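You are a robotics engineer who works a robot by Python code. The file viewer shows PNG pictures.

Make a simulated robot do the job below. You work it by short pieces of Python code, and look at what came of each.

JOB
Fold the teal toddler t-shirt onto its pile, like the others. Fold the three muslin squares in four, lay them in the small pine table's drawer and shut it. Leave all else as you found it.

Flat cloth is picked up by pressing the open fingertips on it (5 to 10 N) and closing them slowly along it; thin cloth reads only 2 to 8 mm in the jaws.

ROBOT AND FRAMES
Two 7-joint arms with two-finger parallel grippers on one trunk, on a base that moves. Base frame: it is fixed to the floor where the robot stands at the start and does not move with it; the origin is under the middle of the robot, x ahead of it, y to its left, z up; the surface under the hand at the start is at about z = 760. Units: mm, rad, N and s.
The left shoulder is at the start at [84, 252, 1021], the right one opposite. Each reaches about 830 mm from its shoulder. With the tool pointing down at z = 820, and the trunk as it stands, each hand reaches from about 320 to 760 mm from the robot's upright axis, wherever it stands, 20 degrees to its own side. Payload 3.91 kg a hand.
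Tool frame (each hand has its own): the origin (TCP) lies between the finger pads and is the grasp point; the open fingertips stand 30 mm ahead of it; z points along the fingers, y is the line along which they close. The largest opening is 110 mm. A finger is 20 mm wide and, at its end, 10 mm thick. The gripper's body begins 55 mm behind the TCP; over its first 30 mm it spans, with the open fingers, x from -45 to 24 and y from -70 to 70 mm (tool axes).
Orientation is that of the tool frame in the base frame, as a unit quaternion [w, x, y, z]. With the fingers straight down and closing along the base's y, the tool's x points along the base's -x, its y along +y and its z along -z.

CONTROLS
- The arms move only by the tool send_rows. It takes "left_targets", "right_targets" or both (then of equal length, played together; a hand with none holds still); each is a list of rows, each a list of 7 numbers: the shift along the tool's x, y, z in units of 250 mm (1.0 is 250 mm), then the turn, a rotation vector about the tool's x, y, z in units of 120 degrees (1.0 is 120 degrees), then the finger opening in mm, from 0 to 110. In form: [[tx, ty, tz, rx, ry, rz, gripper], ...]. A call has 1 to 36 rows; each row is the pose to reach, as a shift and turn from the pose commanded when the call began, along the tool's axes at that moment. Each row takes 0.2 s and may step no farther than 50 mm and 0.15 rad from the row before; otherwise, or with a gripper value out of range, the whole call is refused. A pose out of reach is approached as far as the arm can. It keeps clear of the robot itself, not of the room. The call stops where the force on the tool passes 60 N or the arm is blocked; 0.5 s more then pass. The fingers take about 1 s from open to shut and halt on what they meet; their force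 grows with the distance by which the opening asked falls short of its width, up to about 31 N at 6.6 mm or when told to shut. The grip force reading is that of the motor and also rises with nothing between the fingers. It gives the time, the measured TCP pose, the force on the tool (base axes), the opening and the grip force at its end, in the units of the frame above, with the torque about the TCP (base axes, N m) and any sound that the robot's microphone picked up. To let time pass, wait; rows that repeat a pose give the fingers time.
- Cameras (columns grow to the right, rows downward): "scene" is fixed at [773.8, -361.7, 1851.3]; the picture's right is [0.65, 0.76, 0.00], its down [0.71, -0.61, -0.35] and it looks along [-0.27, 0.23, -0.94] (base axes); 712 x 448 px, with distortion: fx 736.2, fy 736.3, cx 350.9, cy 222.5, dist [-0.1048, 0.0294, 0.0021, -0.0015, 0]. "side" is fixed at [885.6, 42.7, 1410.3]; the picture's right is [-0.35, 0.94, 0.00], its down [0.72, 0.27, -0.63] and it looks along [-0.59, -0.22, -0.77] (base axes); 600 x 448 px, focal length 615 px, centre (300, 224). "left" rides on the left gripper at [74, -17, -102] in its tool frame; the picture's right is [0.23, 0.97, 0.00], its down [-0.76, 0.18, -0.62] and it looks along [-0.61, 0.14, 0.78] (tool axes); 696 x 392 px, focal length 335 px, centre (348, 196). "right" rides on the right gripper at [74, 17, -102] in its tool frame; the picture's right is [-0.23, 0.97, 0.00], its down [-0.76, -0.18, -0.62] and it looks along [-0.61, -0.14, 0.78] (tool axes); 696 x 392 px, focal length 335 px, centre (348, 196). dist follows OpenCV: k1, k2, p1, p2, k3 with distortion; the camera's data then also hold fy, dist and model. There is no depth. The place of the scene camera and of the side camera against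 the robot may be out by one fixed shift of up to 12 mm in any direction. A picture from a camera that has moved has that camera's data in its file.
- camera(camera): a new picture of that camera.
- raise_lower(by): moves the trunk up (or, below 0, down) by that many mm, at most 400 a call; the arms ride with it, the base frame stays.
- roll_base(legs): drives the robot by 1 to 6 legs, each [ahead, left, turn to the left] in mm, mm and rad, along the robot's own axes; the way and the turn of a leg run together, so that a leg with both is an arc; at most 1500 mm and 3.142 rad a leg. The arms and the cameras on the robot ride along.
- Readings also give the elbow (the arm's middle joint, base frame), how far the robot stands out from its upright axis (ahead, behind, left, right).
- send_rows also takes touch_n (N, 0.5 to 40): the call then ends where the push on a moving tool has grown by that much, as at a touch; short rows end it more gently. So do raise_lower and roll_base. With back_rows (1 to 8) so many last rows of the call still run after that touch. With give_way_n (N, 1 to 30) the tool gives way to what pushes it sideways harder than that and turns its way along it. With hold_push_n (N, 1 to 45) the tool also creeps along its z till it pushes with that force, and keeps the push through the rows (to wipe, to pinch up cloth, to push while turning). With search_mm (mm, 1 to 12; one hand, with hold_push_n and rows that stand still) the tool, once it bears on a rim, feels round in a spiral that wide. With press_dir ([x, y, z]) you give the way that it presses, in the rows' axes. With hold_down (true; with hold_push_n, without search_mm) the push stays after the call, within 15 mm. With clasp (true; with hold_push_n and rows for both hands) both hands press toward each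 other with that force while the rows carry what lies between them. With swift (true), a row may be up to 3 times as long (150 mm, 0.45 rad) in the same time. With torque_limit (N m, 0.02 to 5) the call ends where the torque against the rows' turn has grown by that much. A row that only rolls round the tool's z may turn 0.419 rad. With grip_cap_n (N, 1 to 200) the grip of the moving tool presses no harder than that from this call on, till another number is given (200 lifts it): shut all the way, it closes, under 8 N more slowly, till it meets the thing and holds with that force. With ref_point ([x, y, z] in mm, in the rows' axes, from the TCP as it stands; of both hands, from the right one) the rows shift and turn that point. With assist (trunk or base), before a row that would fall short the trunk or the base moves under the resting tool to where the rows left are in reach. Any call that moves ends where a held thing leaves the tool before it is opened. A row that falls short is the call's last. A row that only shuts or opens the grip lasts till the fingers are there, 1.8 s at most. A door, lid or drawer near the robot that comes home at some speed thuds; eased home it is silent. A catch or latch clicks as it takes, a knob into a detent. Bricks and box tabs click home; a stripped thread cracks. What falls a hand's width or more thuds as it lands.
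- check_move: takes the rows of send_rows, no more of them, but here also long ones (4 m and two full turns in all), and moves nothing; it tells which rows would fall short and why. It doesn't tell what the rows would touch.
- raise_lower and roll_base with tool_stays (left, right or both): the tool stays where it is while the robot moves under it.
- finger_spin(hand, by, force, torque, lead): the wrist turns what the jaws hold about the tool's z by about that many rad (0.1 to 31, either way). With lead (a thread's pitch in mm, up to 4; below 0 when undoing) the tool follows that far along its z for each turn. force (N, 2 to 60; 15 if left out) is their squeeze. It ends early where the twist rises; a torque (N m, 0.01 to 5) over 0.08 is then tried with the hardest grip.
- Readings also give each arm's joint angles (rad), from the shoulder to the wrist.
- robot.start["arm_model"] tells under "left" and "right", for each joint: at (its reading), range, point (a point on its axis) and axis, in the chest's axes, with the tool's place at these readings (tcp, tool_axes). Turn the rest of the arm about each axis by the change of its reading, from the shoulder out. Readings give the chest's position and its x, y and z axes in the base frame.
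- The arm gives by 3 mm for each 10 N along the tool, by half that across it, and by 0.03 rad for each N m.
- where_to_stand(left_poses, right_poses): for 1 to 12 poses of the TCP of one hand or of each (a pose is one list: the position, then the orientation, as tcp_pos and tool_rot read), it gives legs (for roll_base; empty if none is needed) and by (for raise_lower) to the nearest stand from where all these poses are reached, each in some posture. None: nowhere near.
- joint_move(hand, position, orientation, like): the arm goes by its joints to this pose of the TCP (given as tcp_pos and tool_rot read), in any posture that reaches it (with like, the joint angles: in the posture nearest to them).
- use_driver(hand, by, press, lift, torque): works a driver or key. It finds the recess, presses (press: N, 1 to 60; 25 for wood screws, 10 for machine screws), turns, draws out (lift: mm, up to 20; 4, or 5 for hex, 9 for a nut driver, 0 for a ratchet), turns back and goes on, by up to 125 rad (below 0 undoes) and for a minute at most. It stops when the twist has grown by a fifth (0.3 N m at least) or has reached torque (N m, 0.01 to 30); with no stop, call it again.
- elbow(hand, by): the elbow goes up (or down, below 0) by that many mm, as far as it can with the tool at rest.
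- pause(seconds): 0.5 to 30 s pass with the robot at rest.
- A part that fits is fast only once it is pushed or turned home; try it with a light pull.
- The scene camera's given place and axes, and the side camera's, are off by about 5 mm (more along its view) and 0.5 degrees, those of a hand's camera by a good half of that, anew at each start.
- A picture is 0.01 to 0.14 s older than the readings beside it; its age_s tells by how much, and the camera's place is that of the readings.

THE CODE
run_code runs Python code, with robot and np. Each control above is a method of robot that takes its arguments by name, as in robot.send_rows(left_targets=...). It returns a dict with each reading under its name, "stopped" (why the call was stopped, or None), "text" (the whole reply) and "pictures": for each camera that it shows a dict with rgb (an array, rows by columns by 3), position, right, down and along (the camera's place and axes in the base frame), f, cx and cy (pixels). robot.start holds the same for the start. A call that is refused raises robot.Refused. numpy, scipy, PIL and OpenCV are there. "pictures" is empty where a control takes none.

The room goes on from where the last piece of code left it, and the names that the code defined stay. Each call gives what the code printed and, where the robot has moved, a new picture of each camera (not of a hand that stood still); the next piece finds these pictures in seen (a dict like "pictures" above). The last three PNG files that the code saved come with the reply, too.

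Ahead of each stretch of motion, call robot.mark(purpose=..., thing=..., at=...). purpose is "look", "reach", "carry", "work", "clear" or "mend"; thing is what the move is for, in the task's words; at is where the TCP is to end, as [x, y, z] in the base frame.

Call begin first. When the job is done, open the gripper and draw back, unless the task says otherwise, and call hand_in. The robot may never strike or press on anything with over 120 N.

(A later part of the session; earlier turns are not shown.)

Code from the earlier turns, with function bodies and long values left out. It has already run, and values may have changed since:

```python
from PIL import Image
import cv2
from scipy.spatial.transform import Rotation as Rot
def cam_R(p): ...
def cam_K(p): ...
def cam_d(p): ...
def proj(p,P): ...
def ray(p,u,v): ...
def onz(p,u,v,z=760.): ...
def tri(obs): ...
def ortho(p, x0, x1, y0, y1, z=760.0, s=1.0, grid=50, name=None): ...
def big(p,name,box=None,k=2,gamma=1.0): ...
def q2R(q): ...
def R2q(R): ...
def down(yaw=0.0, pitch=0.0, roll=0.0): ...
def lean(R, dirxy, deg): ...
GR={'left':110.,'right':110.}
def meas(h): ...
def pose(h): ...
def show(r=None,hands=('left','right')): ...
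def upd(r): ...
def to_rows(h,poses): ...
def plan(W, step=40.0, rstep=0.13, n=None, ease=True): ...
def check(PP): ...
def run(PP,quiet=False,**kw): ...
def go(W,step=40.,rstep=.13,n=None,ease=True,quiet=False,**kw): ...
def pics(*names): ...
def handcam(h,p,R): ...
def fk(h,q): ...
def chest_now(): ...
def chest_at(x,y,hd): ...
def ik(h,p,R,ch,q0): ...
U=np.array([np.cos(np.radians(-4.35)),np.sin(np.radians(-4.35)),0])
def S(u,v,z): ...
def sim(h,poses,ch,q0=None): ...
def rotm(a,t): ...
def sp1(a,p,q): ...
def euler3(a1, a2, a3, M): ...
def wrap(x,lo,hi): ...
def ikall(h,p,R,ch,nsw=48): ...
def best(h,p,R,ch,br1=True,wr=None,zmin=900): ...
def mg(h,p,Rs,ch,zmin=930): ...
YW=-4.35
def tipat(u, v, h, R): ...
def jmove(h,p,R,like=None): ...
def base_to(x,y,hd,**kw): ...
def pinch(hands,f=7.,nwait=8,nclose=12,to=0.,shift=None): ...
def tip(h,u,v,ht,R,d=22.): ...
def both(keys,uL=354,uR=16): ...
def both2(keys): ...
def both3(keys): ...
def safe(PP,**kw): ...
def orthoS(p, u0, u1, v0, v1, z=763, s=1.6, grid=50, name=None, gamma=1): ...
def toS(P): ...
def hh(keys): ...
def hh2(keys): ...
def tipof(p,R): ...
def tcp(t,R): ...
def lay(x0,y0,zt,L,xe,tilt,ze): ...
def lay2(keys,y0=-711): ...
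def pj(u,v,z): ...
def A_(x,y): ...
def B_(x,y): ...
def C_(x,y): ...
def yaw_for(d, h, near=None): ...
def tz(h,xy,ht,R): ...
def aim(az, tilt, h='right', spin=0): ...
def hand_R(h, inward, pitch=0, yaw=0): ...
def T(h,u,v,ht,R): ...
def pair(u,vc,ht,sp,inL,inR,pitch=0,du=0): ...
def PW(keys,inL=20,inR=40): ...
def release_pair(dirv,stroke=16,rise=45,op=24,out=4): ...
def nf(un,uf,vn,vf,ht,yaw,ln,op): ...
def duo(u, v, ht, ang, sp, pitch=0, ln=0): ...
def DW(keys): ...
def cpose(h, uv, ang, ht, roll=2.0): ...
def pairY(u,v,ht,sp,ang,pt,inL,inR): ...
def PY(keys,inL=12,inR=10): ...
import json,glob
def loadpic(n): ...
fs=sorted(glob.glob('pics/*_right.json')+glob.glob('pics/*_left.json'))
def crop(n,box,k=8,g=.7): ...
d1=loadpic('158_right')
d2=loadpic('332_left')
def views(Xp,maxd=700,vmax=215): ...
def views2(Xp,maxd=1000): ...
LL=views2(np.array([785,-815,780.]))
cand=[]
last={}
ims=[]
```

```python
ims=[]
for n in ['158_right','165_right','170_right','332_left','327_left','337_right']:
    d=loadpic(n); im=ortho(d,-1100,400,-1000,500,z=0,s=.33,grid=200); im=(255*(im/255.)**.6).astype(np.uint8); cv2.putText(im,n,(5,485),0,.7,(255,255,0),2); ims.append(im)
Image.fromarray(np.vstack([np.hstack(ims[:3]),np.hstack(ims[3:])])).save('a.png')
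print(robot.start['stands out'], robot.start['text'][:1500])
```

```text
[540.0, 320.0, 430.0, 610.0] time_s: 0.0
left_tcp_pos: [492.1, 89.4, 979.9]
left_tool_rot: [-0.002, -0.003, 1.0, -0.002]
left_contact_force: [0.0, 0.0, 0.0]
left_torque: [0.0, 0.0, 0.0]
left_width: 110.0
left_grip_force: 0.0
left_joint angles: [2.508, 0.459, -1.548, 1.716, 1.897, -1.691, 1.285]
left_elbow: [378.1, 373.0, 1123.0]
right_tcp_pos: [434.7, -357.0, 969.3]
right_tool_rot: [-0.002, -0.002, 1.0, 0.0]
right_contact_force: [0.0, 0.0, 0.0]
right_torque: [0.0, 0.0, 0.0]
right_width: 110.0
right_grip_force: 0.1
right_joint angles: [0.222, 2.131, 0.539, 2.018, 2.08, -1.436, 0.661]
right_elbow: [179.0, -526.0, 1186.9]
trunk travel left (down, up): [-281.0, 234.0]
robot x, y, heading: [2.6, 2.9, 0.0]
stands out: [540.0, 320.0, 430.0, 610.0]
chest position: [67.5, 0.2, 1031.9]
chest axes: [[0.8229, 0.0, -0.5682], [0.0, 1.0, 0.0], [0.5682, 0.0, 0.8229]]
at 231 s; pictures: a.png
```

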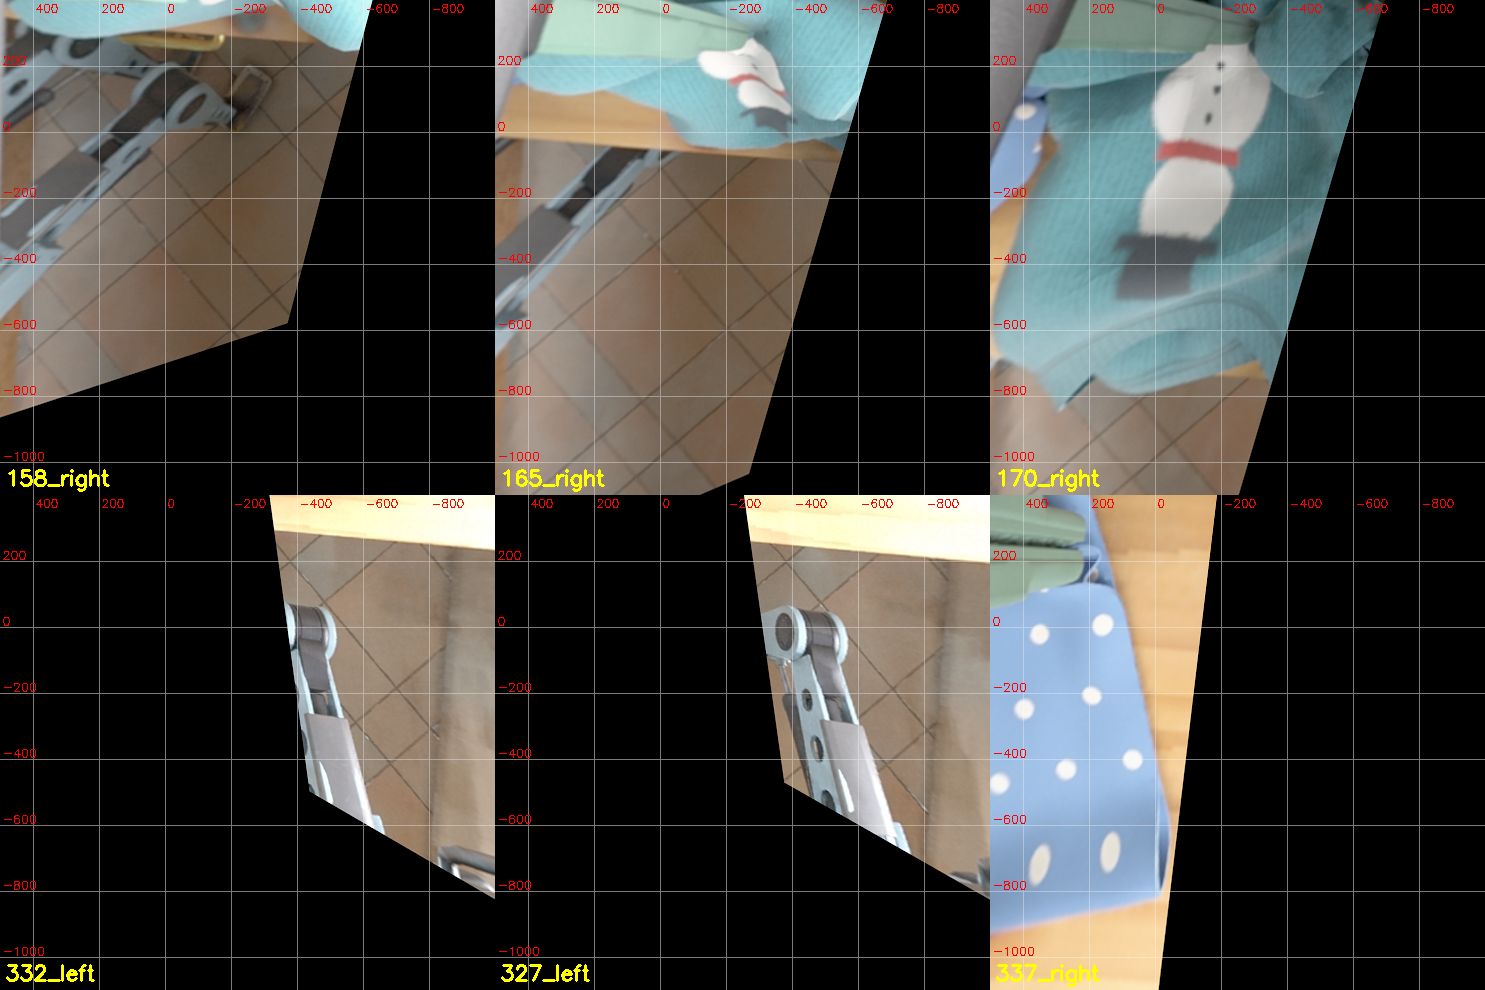

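```python
def Rbar(tilt,cam=+1):
    # fingers point ahead (+u), 'tilt' deg from straight down; closing in the u-z plane; cam=+1: camera on the right
    return lean(down(YW+90*cam),U,tilt)
print(Rbar(45,1).apply([1,0,0]).round(2))
def base_uv(u,v): p=S(u,v,0); return p[0],p[1]
for (bu,bv,hd) in [(-375,29,0),(-450,29,0),(-520,0,0),(-570,-60,0),(-570,-150,0),(-650,-150,0),(-520,-60,-20),(-570,-150,-20)]:
    ch=chest_at(*base_uv(bu,bv),YW+hd)
    for tilt in (35,50,70,90):
        for cam in (1,-1):
            R=Rbar(tilt,cam); out=[]
            for pull in (0,90,170,250):
                p=S(-72-pull,-339,671)-18*R.apply([0,0,1])
                L=[o for o in ikall('right',p,R,ch,24) if o[1][1]<1.5 and o[1][2]<0 and o[1][5]<0 and toS(o[2])[1]>-660]
                out.append(round(max([o[0] for o in L],default=-1),2))
            if min(out)>0: print(bu,bv,hd,'tilt',tilt,'cam',cam,out)
```

```text
[-0.08 -1.    0.  ]
-375 29 0 tilt 70 cam 1 [np.float64(0.16), np.float64(0.18), np.float64(0.28), np.float64(0.31)]
-375 29 0 tilt 70 cam -1 [np.float64(0.16), np.float64(0.19), np.float64(0.28), np.float64(0.31)]
-375 29 0 tilt 90 cam 1 [np.float64(0.4), np.float64(0.43), np.float64(0.51), np.float64(0.39)]
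-375 29 0 tilt 90 cam -1 [np.float64(0.4), np.float64(0.44), np.float64(0.51), np.float64(0.39)]
-450 29 0 tilt 70 cam 1 [np.float64(0.22), np.float64(0.16), np.float64(0.19), np.float64(0.29)]
-450 29 0 tilt 70 cam -1 [np.float64(0.22), np.float64(0.16), np.float64(0.19), np.float64(0.29)]
-450 29 0 tilt 90 cam 1 [np.float64(0.44), np.float64(0.4), np.float64(0.44), np.float64(0.49)]
-450 29 0 tilt 90 cam -1 [np.float64(0.44), np.float64(0.4), np.float64(0.44), np.float64(0.49)]
-520 0 0 tilt 70 cam 1 [np.float64(0.29), np.float64(0.16), np.float64(0.12), np.float64(0.16)]
-520 0 0 tilt 70 cam -1 [np.float64(0.29), np.float64(0.16), np.float64(0.12), np.float64(0.16)]
-520 0 0 tilt 90 cam 1 [np.float64(0.5), np.float64(0.39), np.float64(0.37), np.float64(0.42)]
-520 0 0 tilt 90 cam -1 [np.float64(0.5), np.float64(0.39), np.float64(0.37), np.float64(0.42)]
-570 -60 0 tilt 70 cam 1 [np.float64(0.35), np.float64(0.18), np.float64(0.09), np.float64(0.09)]
-570 -60 0 tilt 70 cam -1 [np.float64(0.35), np.float64(0.18), np.float64(0.1), np.float64(0.09)]
-570 -60 0 tilt 90 cam 1 [np.float64(0.55), np.float64(0.4), np.float64(0.34), np.float64(0.34)]
-570 -60 0 tilt 90 cam -1 [np.float64(0.48), np.float64(0.41), np.float64(0.34), np.float64(0.34)]
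-570 -150 0 tilt 70 cam 1 [np.float64(0.37), np.float64(0.2), np.float64(0.11), np.float64(0.1)]
-570 -150 0 tilt 70 cam -1 [np.float64(0.37), np.float64(0.2), np.float64(0.11), np.float64(0.1)]
-570 -150 0 tilt 90 cam 1 [np.float64(0.57), np.float64(0.42), np.float64(0.36), np.float64(0.36)]
-570 -150 0 tilt 90 cam -1 [np.float64(0.37), np.float64(0.4), np.float64(0.36), np.float64(0.36)]
-650 -150 0 tilt 70 cam 1 [np.float64(0.58), np.float64(0.34), np.float64(0.2), np.float64(0.11)]
-650 -150 0 tilt 70 cam -1 [np.float64(0.58), np.float64(0.34), np.float64(0.2), np.float64(0.11)]
-650 -150 0 tilt 90 cam 1 [np.float64(0.76), np.float64(0.55), np.float64(0.42), np.float64(0.36)]
-650 -150 0 tilt 90 cam -1 [np.float64(0.44), np.float64(0.35), np.float64(0.4), np.float64(0.36)]
-520 -60 -20 tilt 70 cam 1 [np.float64(0.45), np.float64(0.24), np.float64(0.13), np.float64(0.08)]
-520 -60 -20 tilt 70 cam -1 [np.float64(0.45), np.float64(0.24), np.float64(0.13), np.float64(0.08)]
-520 -60 -20 tilt 90 cam 1 [np.float64(0.64), np.float64(0.46), np.float64(0.36), np.float64(0.33)]
-520 -60 -20 tilt 90 cam -1 [np.float64(0.42), np.float64(0.41), np.float64(0.36), np.float64(0.33)]
-570 -150 -20 tilt 70 cam 1 [np.float64(0.62), np.float64(0.38), np.float64(0.22), np.float64(0.13)]
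-570 -150 -20 tilt 70 cam -1 [np.float64(0.57), np.float64(0.38), np.float64(0.22), np.float64(0.13)]
-570 -150 -20 tilt 90 cam 1 [np.float64(0.8), np.float64(0.58), np.float64(0.44), np.float64(0.37)]
-570 -150 -20 tilt 90 cam -1 [np.float64(0.38), np.float64(0.28), np.float64(0.26), np.float64(0.32)]
at 231 s; pictures: none, as the robot has not moved
```

```python
ch=chest_at(*base_uv(-485,0),YW)
for (u,v,z,t) in [(41,-209,900,0),(-70,-300,880,20),(-135,-345,790,50),(-160,-342,705,75),(-150,-339,680,84),(-90,-339,673,84),(-215,-339,673,84),(-340,-339,673,84)]:
    print((u,v,z,t),best('right',S(u,v,z),Rbar(t),ch,wr=-1,zmin=600))
a=np.radians(17.5)
Rf=down(YW-90+17.5); Rn=down(YW+17.5)
print(best('left',T('left',145,27,0,Rf),Rf,ch,wr=-1)); print(best('right',T('right',16,-10,0,Rn),Rn,ch,wr=-1))
```

```text
(41, -209, 900, 0) (0.42, [2.41, 0.76, -1.68, 1.78, 1.75, -1.59, -0.55], [239.0, -588.0, 1079.0])
(-70, -300, 880, 20) (0.06, [2.55, 1.32, -1.82, 2.45, 1.4, -1.42, -0.42], [81.0, -685.0, 1054.0])
(-135, -345, 790, 50) None
(-160, -342, 705, 75) (0.11, [1.56, 1.4, -2.36, 2.41, -1.15, -1.42, 0.61], [26.0, -690.0, 958.0])
(-150, -339, 680, 84) (0.29, [1.12, 1.3, -1.94, 2.22, -1.3, -1.49, 0.66], [25.0, -679.0, 913.0])
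(-90, -339, 673, 84) (0.37, [1.37, 1.23, -2.04, 2.14, -1.15, -1.42, 0.69], [62.0, -673.0, 912.0])
(-215, -339, 673, 84) (0.29, [0.56, 1.31, -1.54, 2.22, -1.5, -1.51, 0.66], [-28.0, -676.0, 905.0])
(-340, -339, 673, 84) (0.38, [-0.76, 0.83, -0.27, 2.13, -2.14, -1.13, 0.92], [-238.0, -587.0, 946.0])
(0.4, [2.36, -0.0, -2.11, 0.97, 2.05, -1.26, -0.43], [362.0, 90.0, 1066.0])
(0.59, [2.38, 0.21, -1.94, 1.63, 1.76, -1.23, 1.05], [321.0, -427.0, 1076.0])
at 231 s; pictures: none, as the robot has not moved
```

```python
for bu in (-485,-520):
    ch=chest_at(*base_uv(bu,0),YW); print('base',bu)
    for (u,v,z,t) in [(60,-270,890,25),(40,-340,880,50),(-30,-400,860,68),(-105,-410,800,80),(-135,-385,735,86),(-145,-345,680,88),(-90,-339,673,88),(-215,-339,673,88),(-340,-339,673,88)]:
        print((u,v,z,t),best('right',S(u,v,z),Rbar(t),ch,wr=-1,zmin=600))
```

```text
base -485
(60, -270, 890, 25) (0.46, [2.38, 1.02, -1.68, 2.05, 1.31, -1.36, -0.5], [174.0, -645.0, 1057.0])
(40, -340, 880, 50) (0.19, [2.68, 1.35, -2.19, 2.33, 0.73, -1.0, -0.3], [68.0, -689.0, 1052.0])
(-30, -400, 860, 68) (0.02, [2.43, -0.34, 2.17, 2.49, -0.36, -1.84, 2.45], [320.0, -298.0, 1084.0])
(-105, -410, 800, 80) (0.04, [-0.94, 1.2, 0.69, 2.47, -1.03, -0.75, 0.53], [-127.0, -672.0, 995.0])
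(-135, -385, 735, 86) (0.2, [-0.32, 1.45, -0.32, 2.31, -1.36, -1.22, 0.73], [-48.0, -690.0, 967.0])
(-145, -345, 680, 88) (0.34, [1.35, 1.24, -2.21, 2.17, -1.31, -1.61, 0.72], [52.0, -675.0, 911.0])
(-90, -339, 673, 88) (0.42, [1.29, 1.21, -1.97, 2.1, -1.22, -1.45, 0.71], [58.0, -670.0, 901.0])
(-215, -339, 673, 88) (0.34, [0.52, 1.28, -1.49, 2.17, -1.56, -1.54, 0.68], [-32.0, -672.0, 895.0])
(-340, -339, 673, 88) (0.43, [-0.72, 0.81, -0.29, 2.09, -2.2, -1.18, 0.96], [-240.0, -582.0, 935.0])
base -520
(60, -270, 890, 25) (0.45, [2.52, 0.94, -1.88, 1.91, 1.38, -1.23, -0.55], [155.0, -626.0, 1086.0])
(40, -340, 880, 50) (0.31, [2.52, 1.28, -2.02, 2.21, 0.76, -0.97, -0.34], [59.0, -679.0, 1049.0])
(-30, -400, 860, 68) (0.11, [2.64, -0.23, 2.35, 2.4, -0.44, -1.61, 2.26], [270.0, -328.0, 1149.0])
(-105, -410, 800, 80) (0.1, [-0.8, 1.29, 0.63, 2.41, -0.9, -0.76, 0.47], [-130.0, -679.0, 983.0])
(-135, -385, 735, 86) (0.24, [1.66, 1.48, -2.27, 2.28, -1.22, -1.31, 0.76], [-23.0, -692.0, 977.0])
(-145, -345, 680, 88) (0.38, [1.21, 1.26, -1.93, 2.14, -1.27, -1.46, 0.71], [7.0, -672.0, 908.0])
(-90, -339, 673, 88) (0.47, [1.4, 1.17, -2.01, 2.05, -1.14, -1.41, 0.73], [43.0, -663.0, 903.0])
(-215, -339, 673, 88) (0.35, [1.14, 1.24, -2.08, 2.17, -1.4, -1.65, 0.69], [-3.0, -670.0, 898.0])
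(-340, -339, 673, 88) (0.39, [-0.7, 0.7, -0.16, 2.13, -2.24, -0.98, 1.01], [-292.0, -553.0, 923.0])
at 231 s; pictures: none, as the robot has not moved
```

```python
def Rb(t,yw): return Rot.from_euler('z',yw,degrees=True)*Rbar(t)
for bu in (-500,):
    ch=chest_at(*base_uv(bu,10),YW); print('base',bu)
    for (u,v,z,t,yw) in [(20,-280,885,20,5),(-20,-350,865,40,20),(-70,-390,825,60,28),(-115,-385,770,76,28),(-140,-360,715,85,20),(-145,-345,676,88,12),(-90,-341,673,88,10),(-215,-341,673,88,10),(-340,-341,673,88,10)]:
        R=Rb(t,yw); p=S(u,v,z)
        L=[o for o in ikall('right',p,R,ch,48) if o[1][2]<0 and o[1][5]<0 and o[1][0]>-.9]
        o=max(L,key=lambda o:o[0]) if L else None
        print((u,v,z,t,yw),None if o is None else (round(o[0],2),o[1].round(2).tolist(),toS(o[2]).round().tolist()))
```

```text
base -500
(20, -280, 885, 20, 5) (np.float64(0.43), [2.39, 1.1, -1.68, 2.08, 1.42, -1.37, -0.66], [-242.0, -523.0, 1054.0])
(-20, -350, 865, 40, 20) (np.float64(0.22), [0.38, 2.23, -0.19, 2.29, 1.03, -0.24, -0.55], [-342.0, -506.0, 1208.0])
(-70, -390, 825, 60, 28) (np.float64(0.22), [0.25, 2.31, -0.66, 2.29, -1.43, -0.71, 1.53], [-318.0, -497.0, 1209.0])
(-115, -385, 770, 76, 28) (np.float64(0.29), [-0.32, 2.26, -0.57, 2.22, -1.44, -1.4, 1.31], [-240.0, -506.0, 1120.0])
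(-140, -360, 715, 85, 20) (np.float64(0.36), [-0.77, 1.92, -0.08, 2.16, -1.48, -1.41, 1.04], [-301.0, -554.0, 1012.0])
(-145, -345, 676, 88, 12) (np.float64(0.43), [1.14, 1.37, -1.89, 2.08, -1.52, -1.29, 0.89], [-374.0, -560.0, 933.0])
(-90, -341, 673, 88, 10) (np.float64(0.49), [1.11, 1.3, -1.71, 2.02, -1.4, -1.17, 0.86], [-362.0, -553.0, 916.0])
(-215, -341, 673, 88, 10) (np.float64(0.39), [1.04, 1.35, -2.02, 2.12, -1.6, -1.49, 0.83], [-385.0, -559.0, 926.0])
(-340, -341, 673, 88, 10) (np.float64(0.46), [-0.39, 1.24, -0.77, 2.06, -2.0, -1.46, 0.88], [-510.0, -549.0, 933.0])
at 231 s; pictures: none, as the robot has not moved
```

```python
robot.mark(purpose='reach',thing="drawer's handle",at=[float(x) for x in S(-90,-339,673)])
base_to(*base_uv(-505,10),YW)
def WB(keys,g=40): return {'right':[(S(u,v,z),Rb(t,yw),g) for u,v,z,t,yw in keys]}
PP=plan(WB([(10,-280,885,20,5),(-20,-350,865,42,18),(-70,-390,828,62,24),(-118,-385,772,78,24),(-145,-360,718,86,16),(-150,-345,680,88,10)]))
print(len(PP['right']),check(PP))
```

```text
t 233.0 stopped: None base [-86.0, -94.7, -0.075] out [650.0, 320.0, 390.0, 520.0] chest [-17.8, -99.7, 1031.5]
  left pos [510.2, -57.9, 900.4] z [-0.01 -0.   -1.  ] y [ 0.83 -0.55 -0.  ] F [0.2, -0.2, -0.5] w 36.9 g 0.0 elb [345.2, 199.9, 1051.0] q [2.26, 0.31, -1.49, 1.33, 1.63, -1.69, -1.06]
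  right pos [426.8, -331.8, 899.5] z [ 0.  0. -1.] y [-0.88  0.48  0.  ] F [0.3, 0.0, 0.3] w 37.1 g 0.1 elb [232.1, -568.8, 1055.0] q [2.3, 0.73, -1.53, 1.77, 1.69, -1.67, -0.09]
19 every row is in reach
at 233 s; pictures: scene, right, left, side
```

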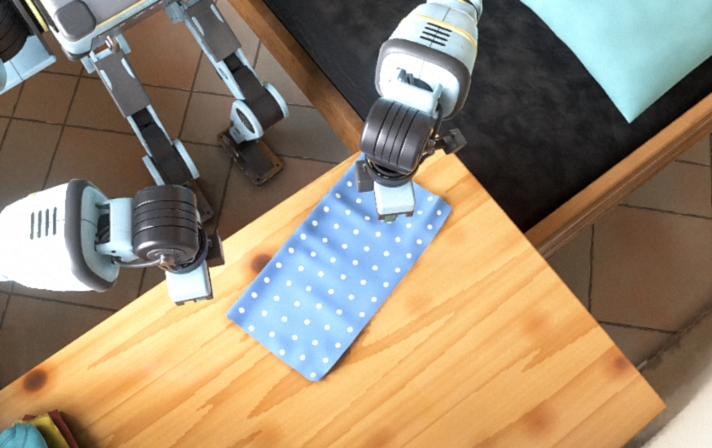

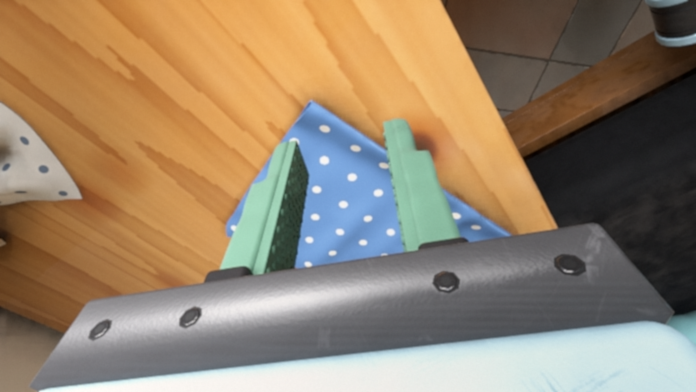

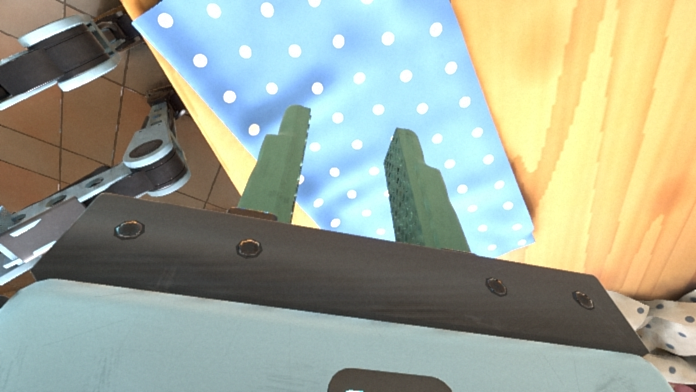

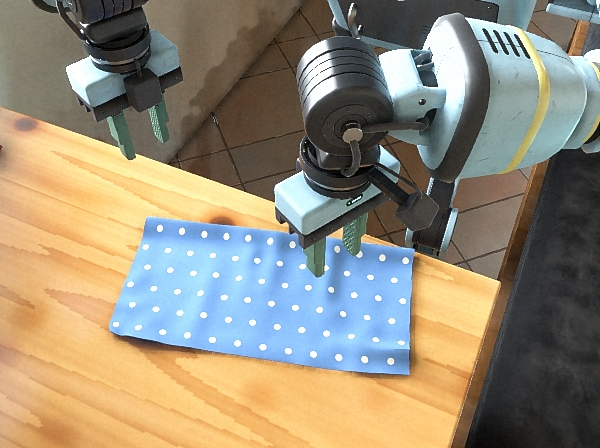

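```python
B0=dict(seen)
r=safe(PP)
P=pics('right'); big(P['right'],'a.png',k=2,gamma=.8)
```

```text
t 238.0 stopped: None base [-86.4, -94.7, -0.075] out [650.0, 320.0, 390.0, 640.0] chest [-18.1, -99.6, 1031.1]
  right pos [239.9, -477.9, 680.1] z [ 0.99  0.1  -0.03] y [-0.03 -0.01 -1.  ] F [0.2, -0.2, 0.2] w 40.0 g 0.0 elb [38.1, -672.0, 939.9] q [1.6, 1.29, -2.44, 2.1, 1.72, 1.46, -2.27]
   right joints allow a turn about the tool's z of: [5.236, -0.698]
at 238 s; pictures: scene, right, side, a.png
```

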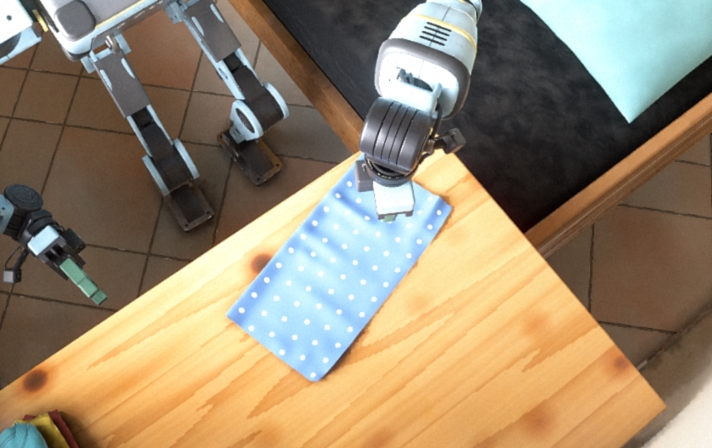

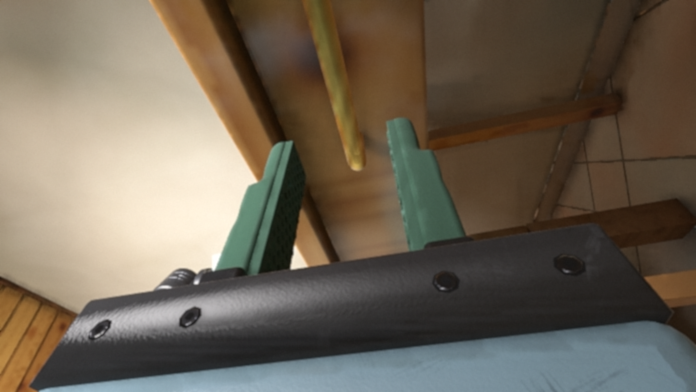

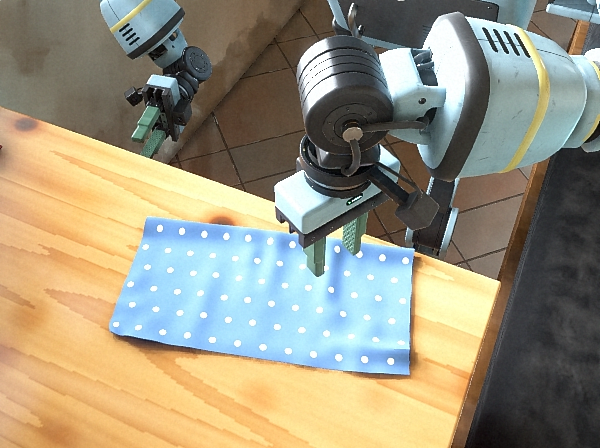

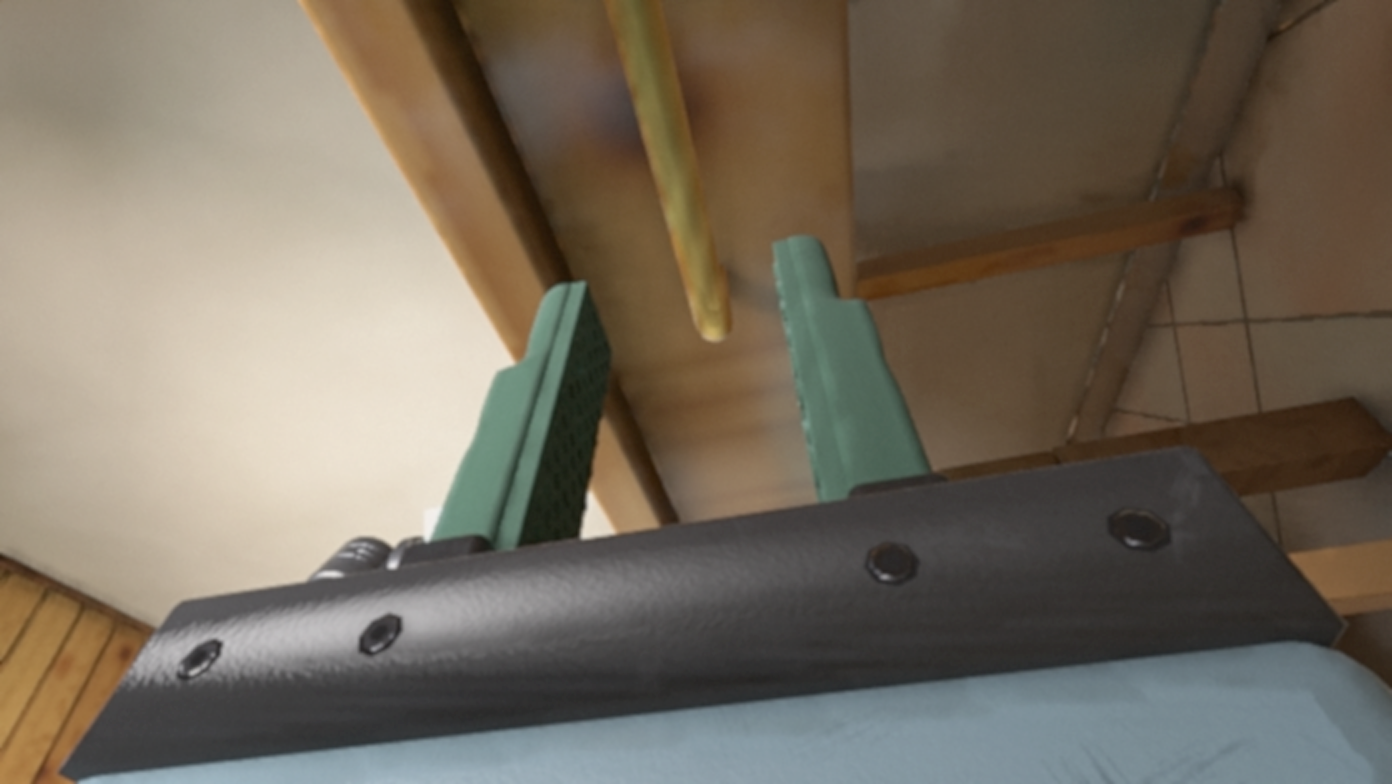

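```python
H0=P['right']
def onu(p,px,py,u):
    d=ray(p,px,py); t=(u-toS(p['position'])[0])/(d@U); return toS(p['position']+t*d)
print('cam',toS(H0['position']))
X,e=tri([(H0,356,164),(d2,253.5,196)]); print('left bend',toS(X).round(1),e)
X,e=tri([(H0,356,164),(d1,420,189)]); print('left bend',toS(X).round(1),e)
for u in(-66,-72,-78): print(u,[onu(H0,*q,u).round().tolist() for q in[(318,2),(336,80),(356,164)]])
print('bar dia',np.linalg.norm(onu(H0,304,2,-72)-onu(H0,331,2,-72)))
print('table top edge',[onu(H0,*q,-47).round().tolist() for q in[(150,0),(256,178)]],'lower',[onu(H0,*q,-47).round().tolist() for q in[(200,0),(275,140)]])
for u in(-25,-30,-35,-40): print(u,'front top',[onu(H0,*q,u).round().tolist() for q in[(228,2),(285,138),(338,258)]],'bottom',[onu(H0,*q,u).round().tolist() for q in[(424,2),(427,140)]],'post foot',onu(H0,357,133,u).round())
```

```text
cam [-240.48486917 -436.49792405  666.4       ]
left bend [ -74.8 -282.4  680.9] [array([3.3, 2.3]), array([0.5, 1.3])]
left bend [ -69.4 -285.8  680.1] [array([ 2.7, -7. ]), array([2.2, 2.2])]
-66 [[-66.0, -383.0, 680.0], [-66.0, -342.0, 682.0], [-66.0, -277.0, 683.0]]
-72 [[-72.0, -385.0, 680.0], [-72.0, -346.0, 681.0], [-72.0, -282.0, 683.0]]
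-78 [[-78.0, -387.0, 679.0], [-78.0, -349.0, 681.0], [-78.0, -288.0, 682.0]]
bar dia 12.249494451322661
table top edge [[-47.0, -398.0, 763.0], [-47.0, -267.0, 765.0]] lower [[-47.0, -392.0, 740.0], [-47.0, -298.0, 737.0]]
-25 front top [[-25.0, -382.0, 733.0], [-25.0, -283.0, 736.0], [-25.0, -97.0, 739.0]] bottom [[-25.0, -355.0, 622.0], [-25.0, -249.0, 625.0]] post foot [ -25. -272.  680.]
-30 front top [[-30.0, -384.0, 732.0], [-30.0, -286.0, 735.0], [-30.0, -105.0, 737.0]] bottom [[-30.0, -357.0, 623.0], [-30.0, -253.0, 626.0]] post foot [ -30. -276.  680.]
-35 front top [[-35.0, -385.0, 730.0], [-35.0, -290.0, 733.0], [-35.0, -113.0, 735.0]] bottom [[-35.0, -359.0, 625.0], [-35.0, -258.0, 627.0]] post foot [ -35. -279.  679.]
-40 front top [[-40.0, -386.0, 729.0], [-40.0, -293.0, 731.0], [-40.0, -121.0, 734.0]] bottom [[-40.0, -361.0, 626.0], [-40.0, -262.0, 628.0]] post foot [ -40. -283.  679.]
at 238 s; pictures: none, as the robot has not moved
```

```python
Rh=Rb(89,6)
PP=plan({'right':[(S(-82,-340,680.5),Rh,32)]},step=25)
r=safe(PP)
r=upd(robot.send_rows(right_targets=[[0,0,0,0,0,0,0]],grip_cap_n=200)); GR['right']=0; show(r,['right'])
if 6<r['right_width']<16:
    robot.mark(purpose='work',thing="small pine table's drawer",at=[float(x) for x in S(-282,-340,680.5)])
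    PP=plan({'right':[(S(-282,-340,680.5),Rh,0)]},step=16)
    print(len(PP['right'])); r=safe(PP,give_way_n=6)
```

```text
t 239.3 stopped: None base [-86.3, -94.7, -0.075] out [650.0, 320.0, 390.0, 630.0] chest [-18.6, -99.7, 1031.8]
  right pos [308.5, -477.0, 680.8] z [ 1.    0.03 -0.02] y [-0.02 -0.   -1.  ] F [0.1, 0.1, 0.1] w 33.0 g 0.1 elb [53.8, -664.1, 925.0] q [1.52, 1.23, -2.16, 2.04, 1.89, 1.36, -2.31]
   right joints allow a turn about the tool's z of: [5.236, -0.698]
t 240.1 stopped: None base [-86.4, -94.7, -0.075] out [650.0, 320.0, 390.0, 630.0] chest [-18.3, -100.2, 1031.7]
  right pos [307.9, -477.5, 677.9] z [ 1.    0.03 -0.02] y [-0.02  0.01 -1.  ] F [-2.2, 1.2, -6.0] w 11.8 g 30.9 elb [53.9, -664.0, 924.1] q [1.52, 1.23, -2.16, 2.04, 1.89, 1.36, -2.3]
   right joints allow a turn about the tool's z of: [5.236, -0.698]
15
t 243.5 stopped: None base [-86.3, -94.7, -0.075] out [650.0, 320.0, 390.0, 640.0] chest [-18.4, -99.8, 1031.8]
  right pos [109.9, -462.5, 679.9] z [ 1.    0.02 -0.01] y [-0.01  0.01 -1.  ] F [2.5, 0.0, -0.4] w 11.7 g 31.4 elb [-5.9, -666.0, 906.0] q [1.08, 1.28, -2.28, 2.13, 1.49, 1.78, -2.39]
   right joints allow a turn about the tool's z of: [5.411, -0.524]
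at 244 s; pictures: scene, right, side
```

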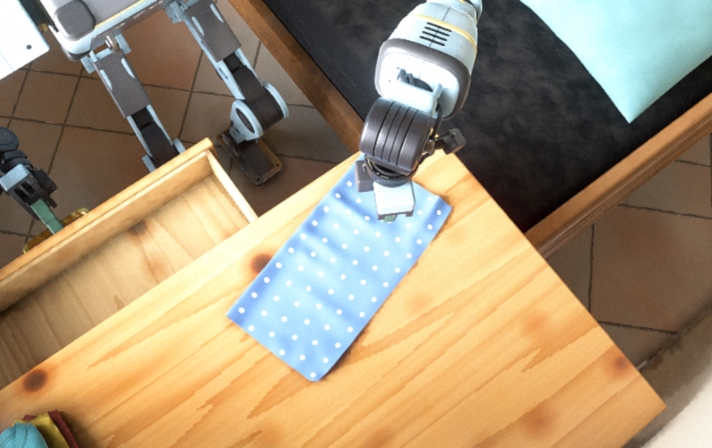

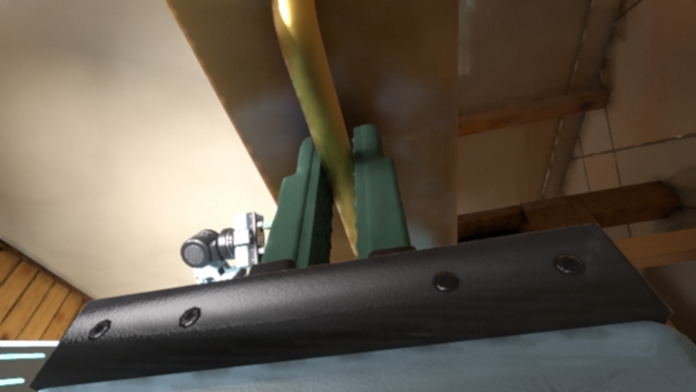

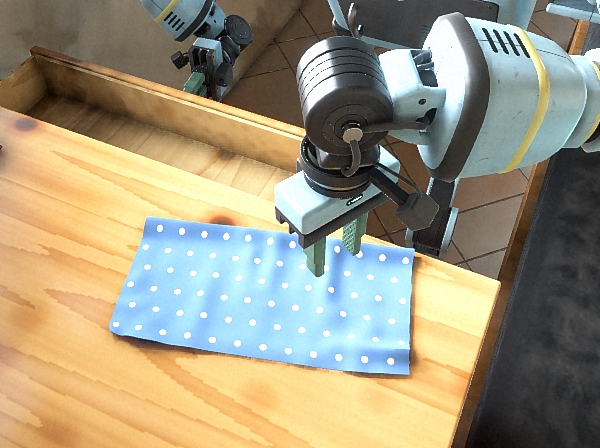

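```python
P=pics('scene','side')
def gridcrop(p,box,k,g=1.):
    im=p['rgb'][box[1]:box[3],box[0]:box[2]]; im=cv2.resize(np.ascontiguousarray(im),None,fx=k,fy=k,interpolation=cv2.INTER_CUBIC); im=(255*(im/255.)**g).astype(np.uint8)
    for x in range((box[0]//20+1)*20,box[2],20): cv2.putText(im,str(x),(int((x-box[0]+.5)*k)-10,12),0,.4,(255,0,0),1); cv2.line(im,(int((x-box[0]+.5)*k),14),(int((x-box[0]+.5)*k),22),(255,0,0),1)
    for y in range((box[1]//20+1)*20,box[3],20): cv2.putText(im,str(y),(10,int((y-box[1]+.5)*k)+4),0,.4,(255,0,0),1); cv2.line(im,(0,int((y-box[1]+.5)*k)),(8,int((y-box[1]+.5)*k)),(255,0,0),1)
    return im
Image.fromarray(gridcrop(P['scene'],(0,120,300,400),4)).save('a.png'); Image.fromarray(gridcrop(P['side'],(0,20,320,220),4)).save('b.png')
```

```text
at 244 s; pictures: a.png, b.png
```

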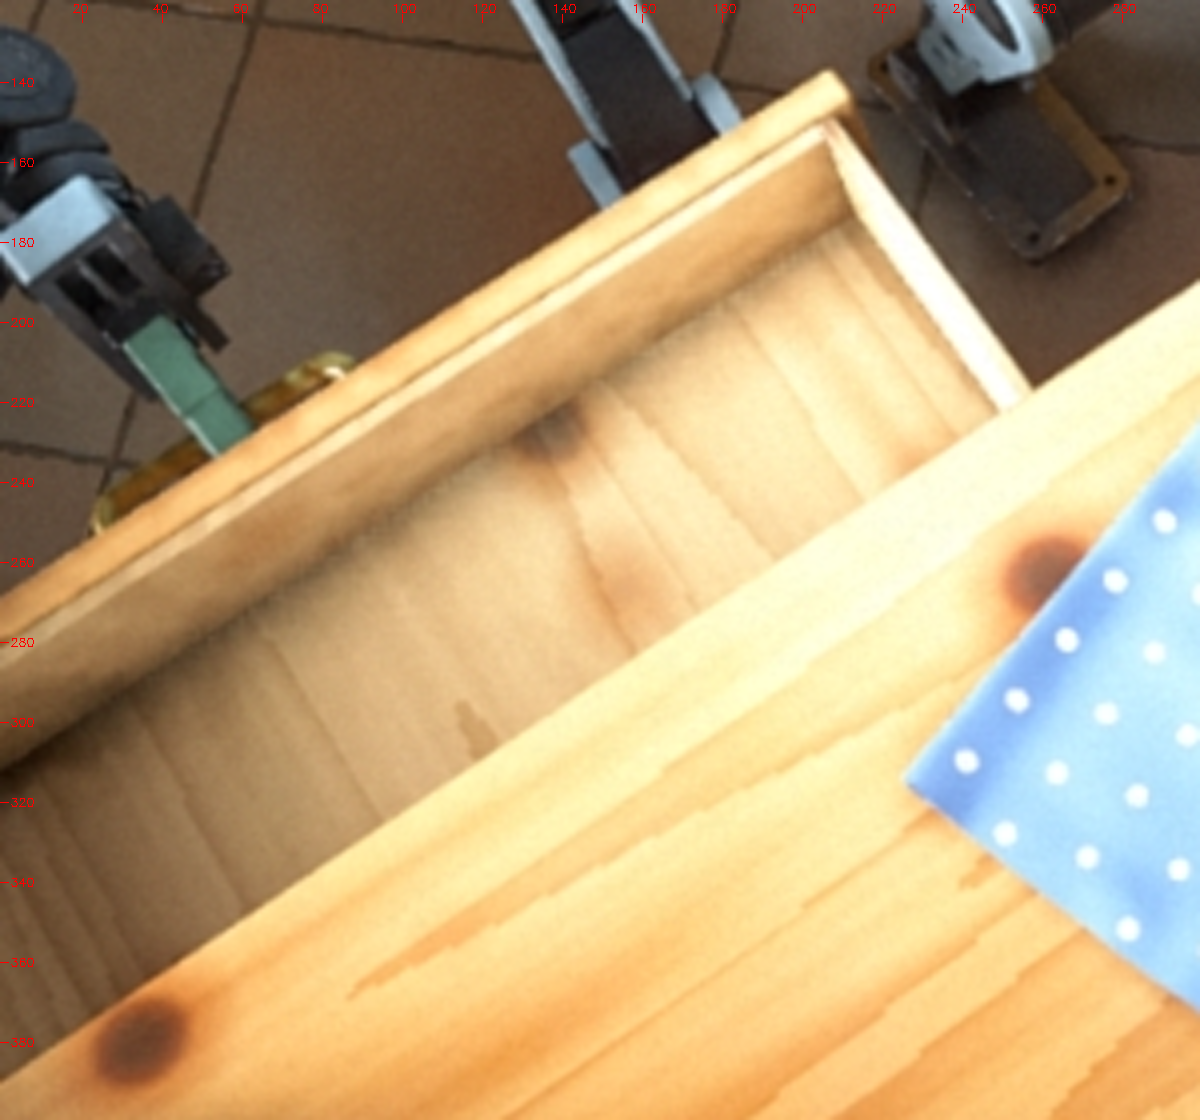

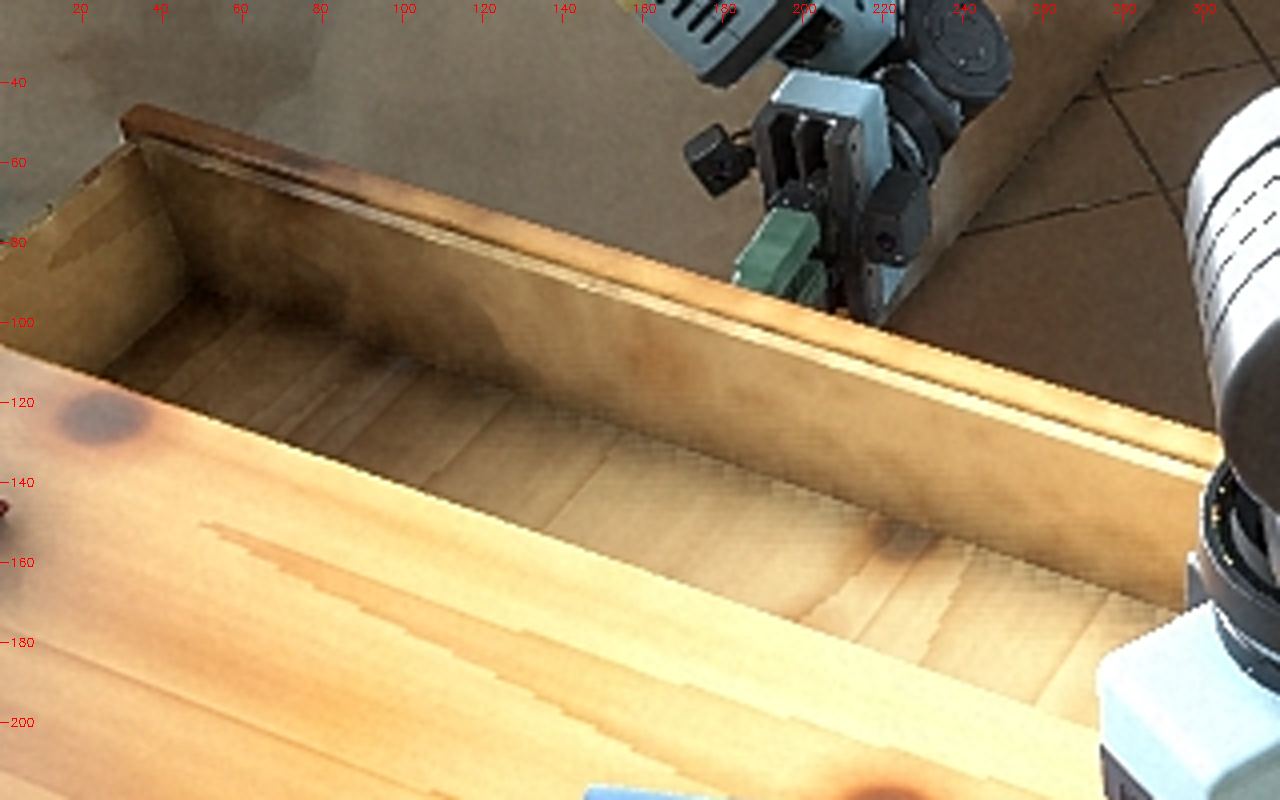

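```python
sc,sd=P['scene'],P['side']
X,e=tri([(sc,137,227),(sd,224,154)]); print('floor knot',toS(X).round(1),e); zf=X[2]
X,e=tri([(sc,33,380),(sd,25,123.5)]); print('table knot',toS(X).round(1),e)
print('floor/front',[toS(onz(sc,*q,zf)).round().tolist() for q in[(0,313),(100,250),(210,176)]],[toS(onz(sd,*q,zf)).round().tolist() for q in[(47,90),(150,124),(290,170)]])
for z in(715,722,730): print(z,'front outer',[toS(onz(sc,*q,z)).round().tolist() for q in[(0,267),(207,137)]],[toS(onz(sd,*q,z)).round().tolist() for q in[(34,45),(300,127)]],'inner rim',[toS(onz(sc,*q,z)).round().tolist() for q in[(0,285),(205,153),(249,222)]],[toS(onz(sd,*q,z)).round().tolist() for q in[(36,57),(300,139)]])
```

```text
floor knot [-207.8 -231.5  643.3] [array([0. , 0.3]), array([ 0.3, -0.1])]
table knot [ -34.3 -479.4  761.7] [array([0. , 0.3]), array([ 0.2, -0.1])]
floor/front [[-214.0, -504.0, 643.0], [-210.0, -306.0, 643.0], [-215.0, -74.0, 643.0]] [[-218.0, -635.0, 643.0], [-219.0, -396.0, 643.0], [-221.0, -108.0, 643.0]]
715 front outer [[-249.0, -450.0, 715.0], [-246.0, -46.0, 715.0]] [[-254.0, -667.0, 715.0], [-256.0, -105.0, 715.0]] inner rim [[-222.0, -464.0, 715.0], [-222.0, -65.0, 715.0], [-71.0, -73.0, 715.0]] [[-225.0, -637.0, 715.0], [-229.0, -93.0, 715.0]]
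722 front outer [[-246.0, -448.0, 722.0], [-242.0, -47.0, 722.0]] [[-246.0, -658.0, 722.0], [-248.0, -102.0, 722.0]] inner rim [[-218.0, -462.0, 722.0], [-218.0, -66.0, 722.0], [-68.0, -74.0, 722.0]] [[-218.0, -629.0, 722.0], [-222.0, -90.0, 722.0]]
730 front outer [[-241.0, -447.0, 730.0], [-238.0, -48.0, 730.0]] [[-238.0, -647.0, 730.0], [-240.0, -98.0, 730.0]] inner rim [[-214.0, -460.0, 730.0], [-214.0, -67.0, 730.0], [-65.0, -75.0, 730.0]] [[-210.0, -619.0, 730.0], [-214.0, -86.0, 730.0]]
at 244 s; pictures: none, as the robot has not moved
```

```python
p,R=meas('right'); print(toS(p))
Rh2=Rb(89,6)
PP=plan({'right':[(p-75*U,R,0),(p-115*U,R,30)]},step=16); print(check(PP))
ch=chest_now()
for (u,v,z,t,yw) in [(-357,-340,680,89,6),(-397,-340,682,89,6),(-385,-370,740,85,15),(-300,-410,790,75,25),(-170,-400,800,70,25),(-70,-390,828,62,24)]:
    R_=Rb(t,yw); L=[o for o in ikall('right',S(u,v,z),R_,ch,48) if o[1][2]<0.3 and o[1][1]<1.57]
    print((u,v,z,t,yw))
    for sg in(1,-1):
        M=[o for o in L if np.sign(o[1][5])==sg]
        if M: o=max(M,key=lambda o:o[0]); print('   ',round(o[0],2),o[1].round(2).tolist(),toS(o[2]).round().tolist())
```

```text
[-282.09539173 -340.37714371  679.9       ]
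every row is in reach
(-357, -340, 680, 89, 6)
    0.44 [-0.35, 1.23, -0.87, 2.07, 1.16, 1.55, -2.32] [-517.0, -546.0, 928.0]
    0.44 [-0.35, 1.23, -0.87, 2.07, -1.99, -1.55, 0.82] [-517.0, -546.0, 928.0]
(-397, -340, 682, 89, 6)
    0.5 [-0.62, 1.11, -0.63, 2.02, 1.01, 1.51, -2.24] [-566.0, -531.0, 942.0]
    0.5 [-0.62, 1.11, -0.63, 2.02, -2.13, -1.51, 0.9] [-566.0, -531.0, 942.0]
(-385, -370, 740, 85, 15)
    0.28 [-0.66, 1.55, -0.81, 2.18, 1.1, 1.73, -2.3] [-440.0, -573.0, 992.0]
    0.28 [-0.66, 1.55, -0.81, 2.18, -2.04, -1.73, 0.84] [-440.0, -573.0, 992.0]
(-300, -410, 790, 75, 25)
(-170, -400, 800, 70, 25)
(-70, -390, 828, 62, 24)
at 244 s; pictures: scene, side
```

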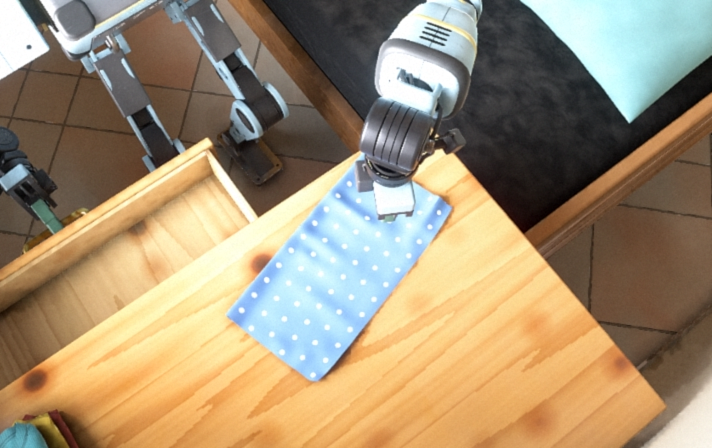

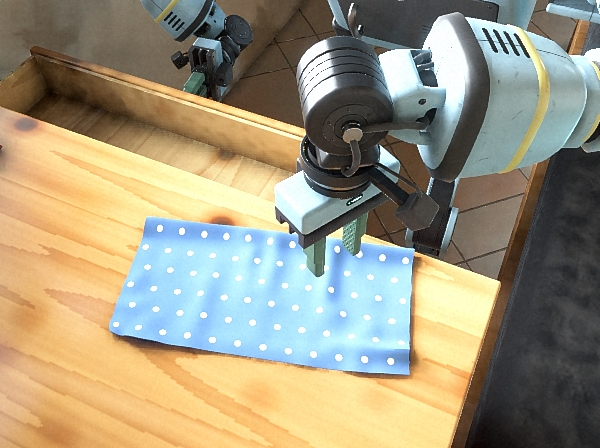

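```python
robot.mark(purpose='work',thing="small pine table's drawer",at=[float(x) for x in p-75*U])
PP=plan({'right':[(p-75*U,R,0)]},step=16)
r=safe(PP,give_way_n=6,touch_n=14); print(toS(meas('right')[0]))
```

```text
t 247.0 stopped: None base [-86.3, -94.7, -0.075] out [650.0, 320.0, 390.0, 630.0] chest [-18.5, -99.8, 1031.8]
  right pos [36.0, -456.7, 680.3] z [ 1.    0.02 -0.01] y [-0.01  0.01 -1.  ] F [3.0, -0.5, 2.7] w 11.7 g 30.8 elb [-25.1, -656.9, 883.0] q [0.88, 1.21, -2.31, 2.07, 1.35, 1.96, -2.44]
   right joints allow a turn about the tool's z of: [5.411, -0.524]
[-356.22243333 -340.19908582  680.3       ]
at 247 s; pictures: scene, right, side
```

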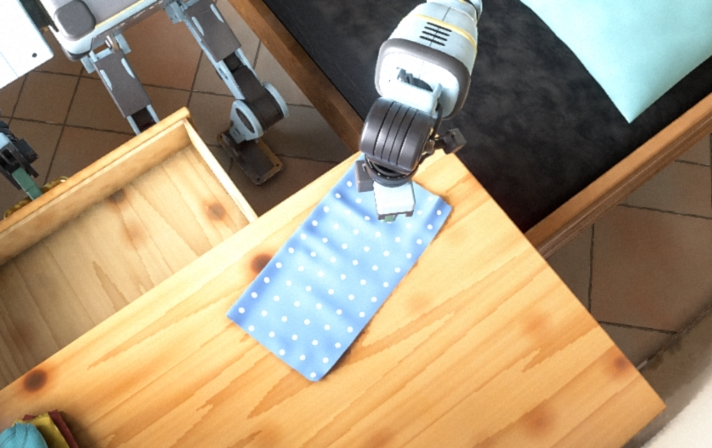

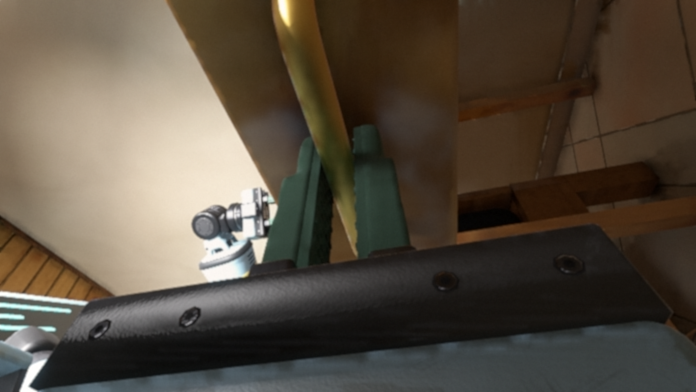

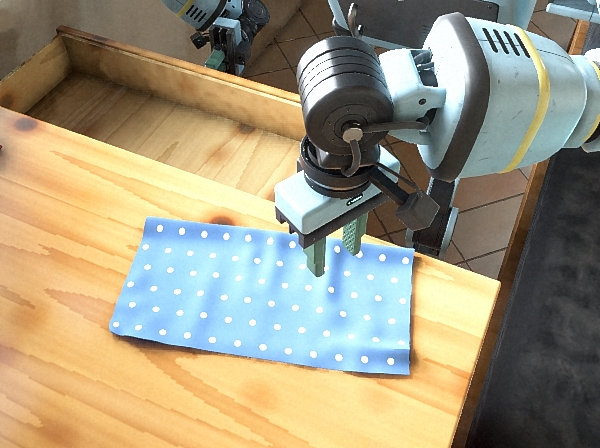

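```python
ch=chest_now()
Rt=Rb(60,30)
for z in (760,800,850):
    print('wrist z',z,'  u:',list(range(-600,-150,50)))
    for v in(-250,-300,-350,-400,-450,-500):
        row=[]
        for u in range(-600,-150,50):
            L=[o for o in ikall('right',S(u,v,z)+190*Rt.apply([0,0,1]),Rt,ch,36) if o[1][1]<1.5 and o[1][2]<0.3]
            row.append('%5.2f'%max([o[0] for o in L],default=-1))
        print(v,' '.join(row))
```

```text
wrist z 760   u: [-600, -550, -500, -450, -400, -350, -300, -250, -200]
-250  0.21  0.12  0.06  0.02  0.02  0.05  0.11  0.19  0.30
-300  0.23  0.14  0.08  0.04  0.04  0.07  0.13  0.21  0.32
-350  0.28  0.19  0.13  0.10  0.09  0.12  0.18  0.26  0.36
-400  0.35  0.02  0.06  0.14  0.17  0.20  0.25  0.33  0.43
-450 -1.00 -1.00 -1.00 -1.00 -1.00 -1.00 -1.00  0.43  0.53
-500 -1.00 -1.00 -1.00 -1.00 -1.00 -1.00 -1.00  0.55  0.64
wrist z 800   u: [-600, -550, -500, -450, -400, -350, -300, -250, -200]
-250  0.10 -1.00 -1.00 -1.00 -1.00 -1.00 -1.00  0.08  0.19
-300  0.12  0.02 -1.00 -1.00 -1.00 -1.00  0.01  0.10  0.21
-350  0.17 -1.00  0.01 -1.00 -1.00 -1.00  0.06  0.15  0.26
-400 -1.00 -1.00 -1.00 -1.00 -1.00 -1.00 -1.00  0.23  0.33
-450 -1.00 -1.00 -1.00 -1.00 -1.00 -1.00 -1.00 -1.00  0.43
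-500 -1.00 -1.00 -1.00 -1.00 -1.00 -1.00 -1.00 -1.00  0.55
wrist z 850   u: [-600, -550, -500, -450, -400, -350, -300, -250, -200]
-250 -1.00 -1.00 -1.00 -1.00 -1.00 -1.00 -1.00 -1.00  0.08
-300 -1.00 -1.00 -1.00 -1.00 -1.00 -1.00 -1.00 -1.00  0.10
-350 -1.00 -1.00 -1.00 -1.00 -1.00 -1.00 -1.00  0.03  0.15
-400 -1.00 -1.00 -1.00 -1.00 -1.00 -1.00 -1.00 -1.00  0.23
-450 -1.00 -1.00 -1.00 -1.00 -1.00 -1.00 -1.00 -1.00 -1.00
-500 -1.00 -1.00 -1.00 -1.00 -1.00 -1.00 -1.00 -1.00 -1.00
at 247 s; pictures: none, as the robot has not moved
```

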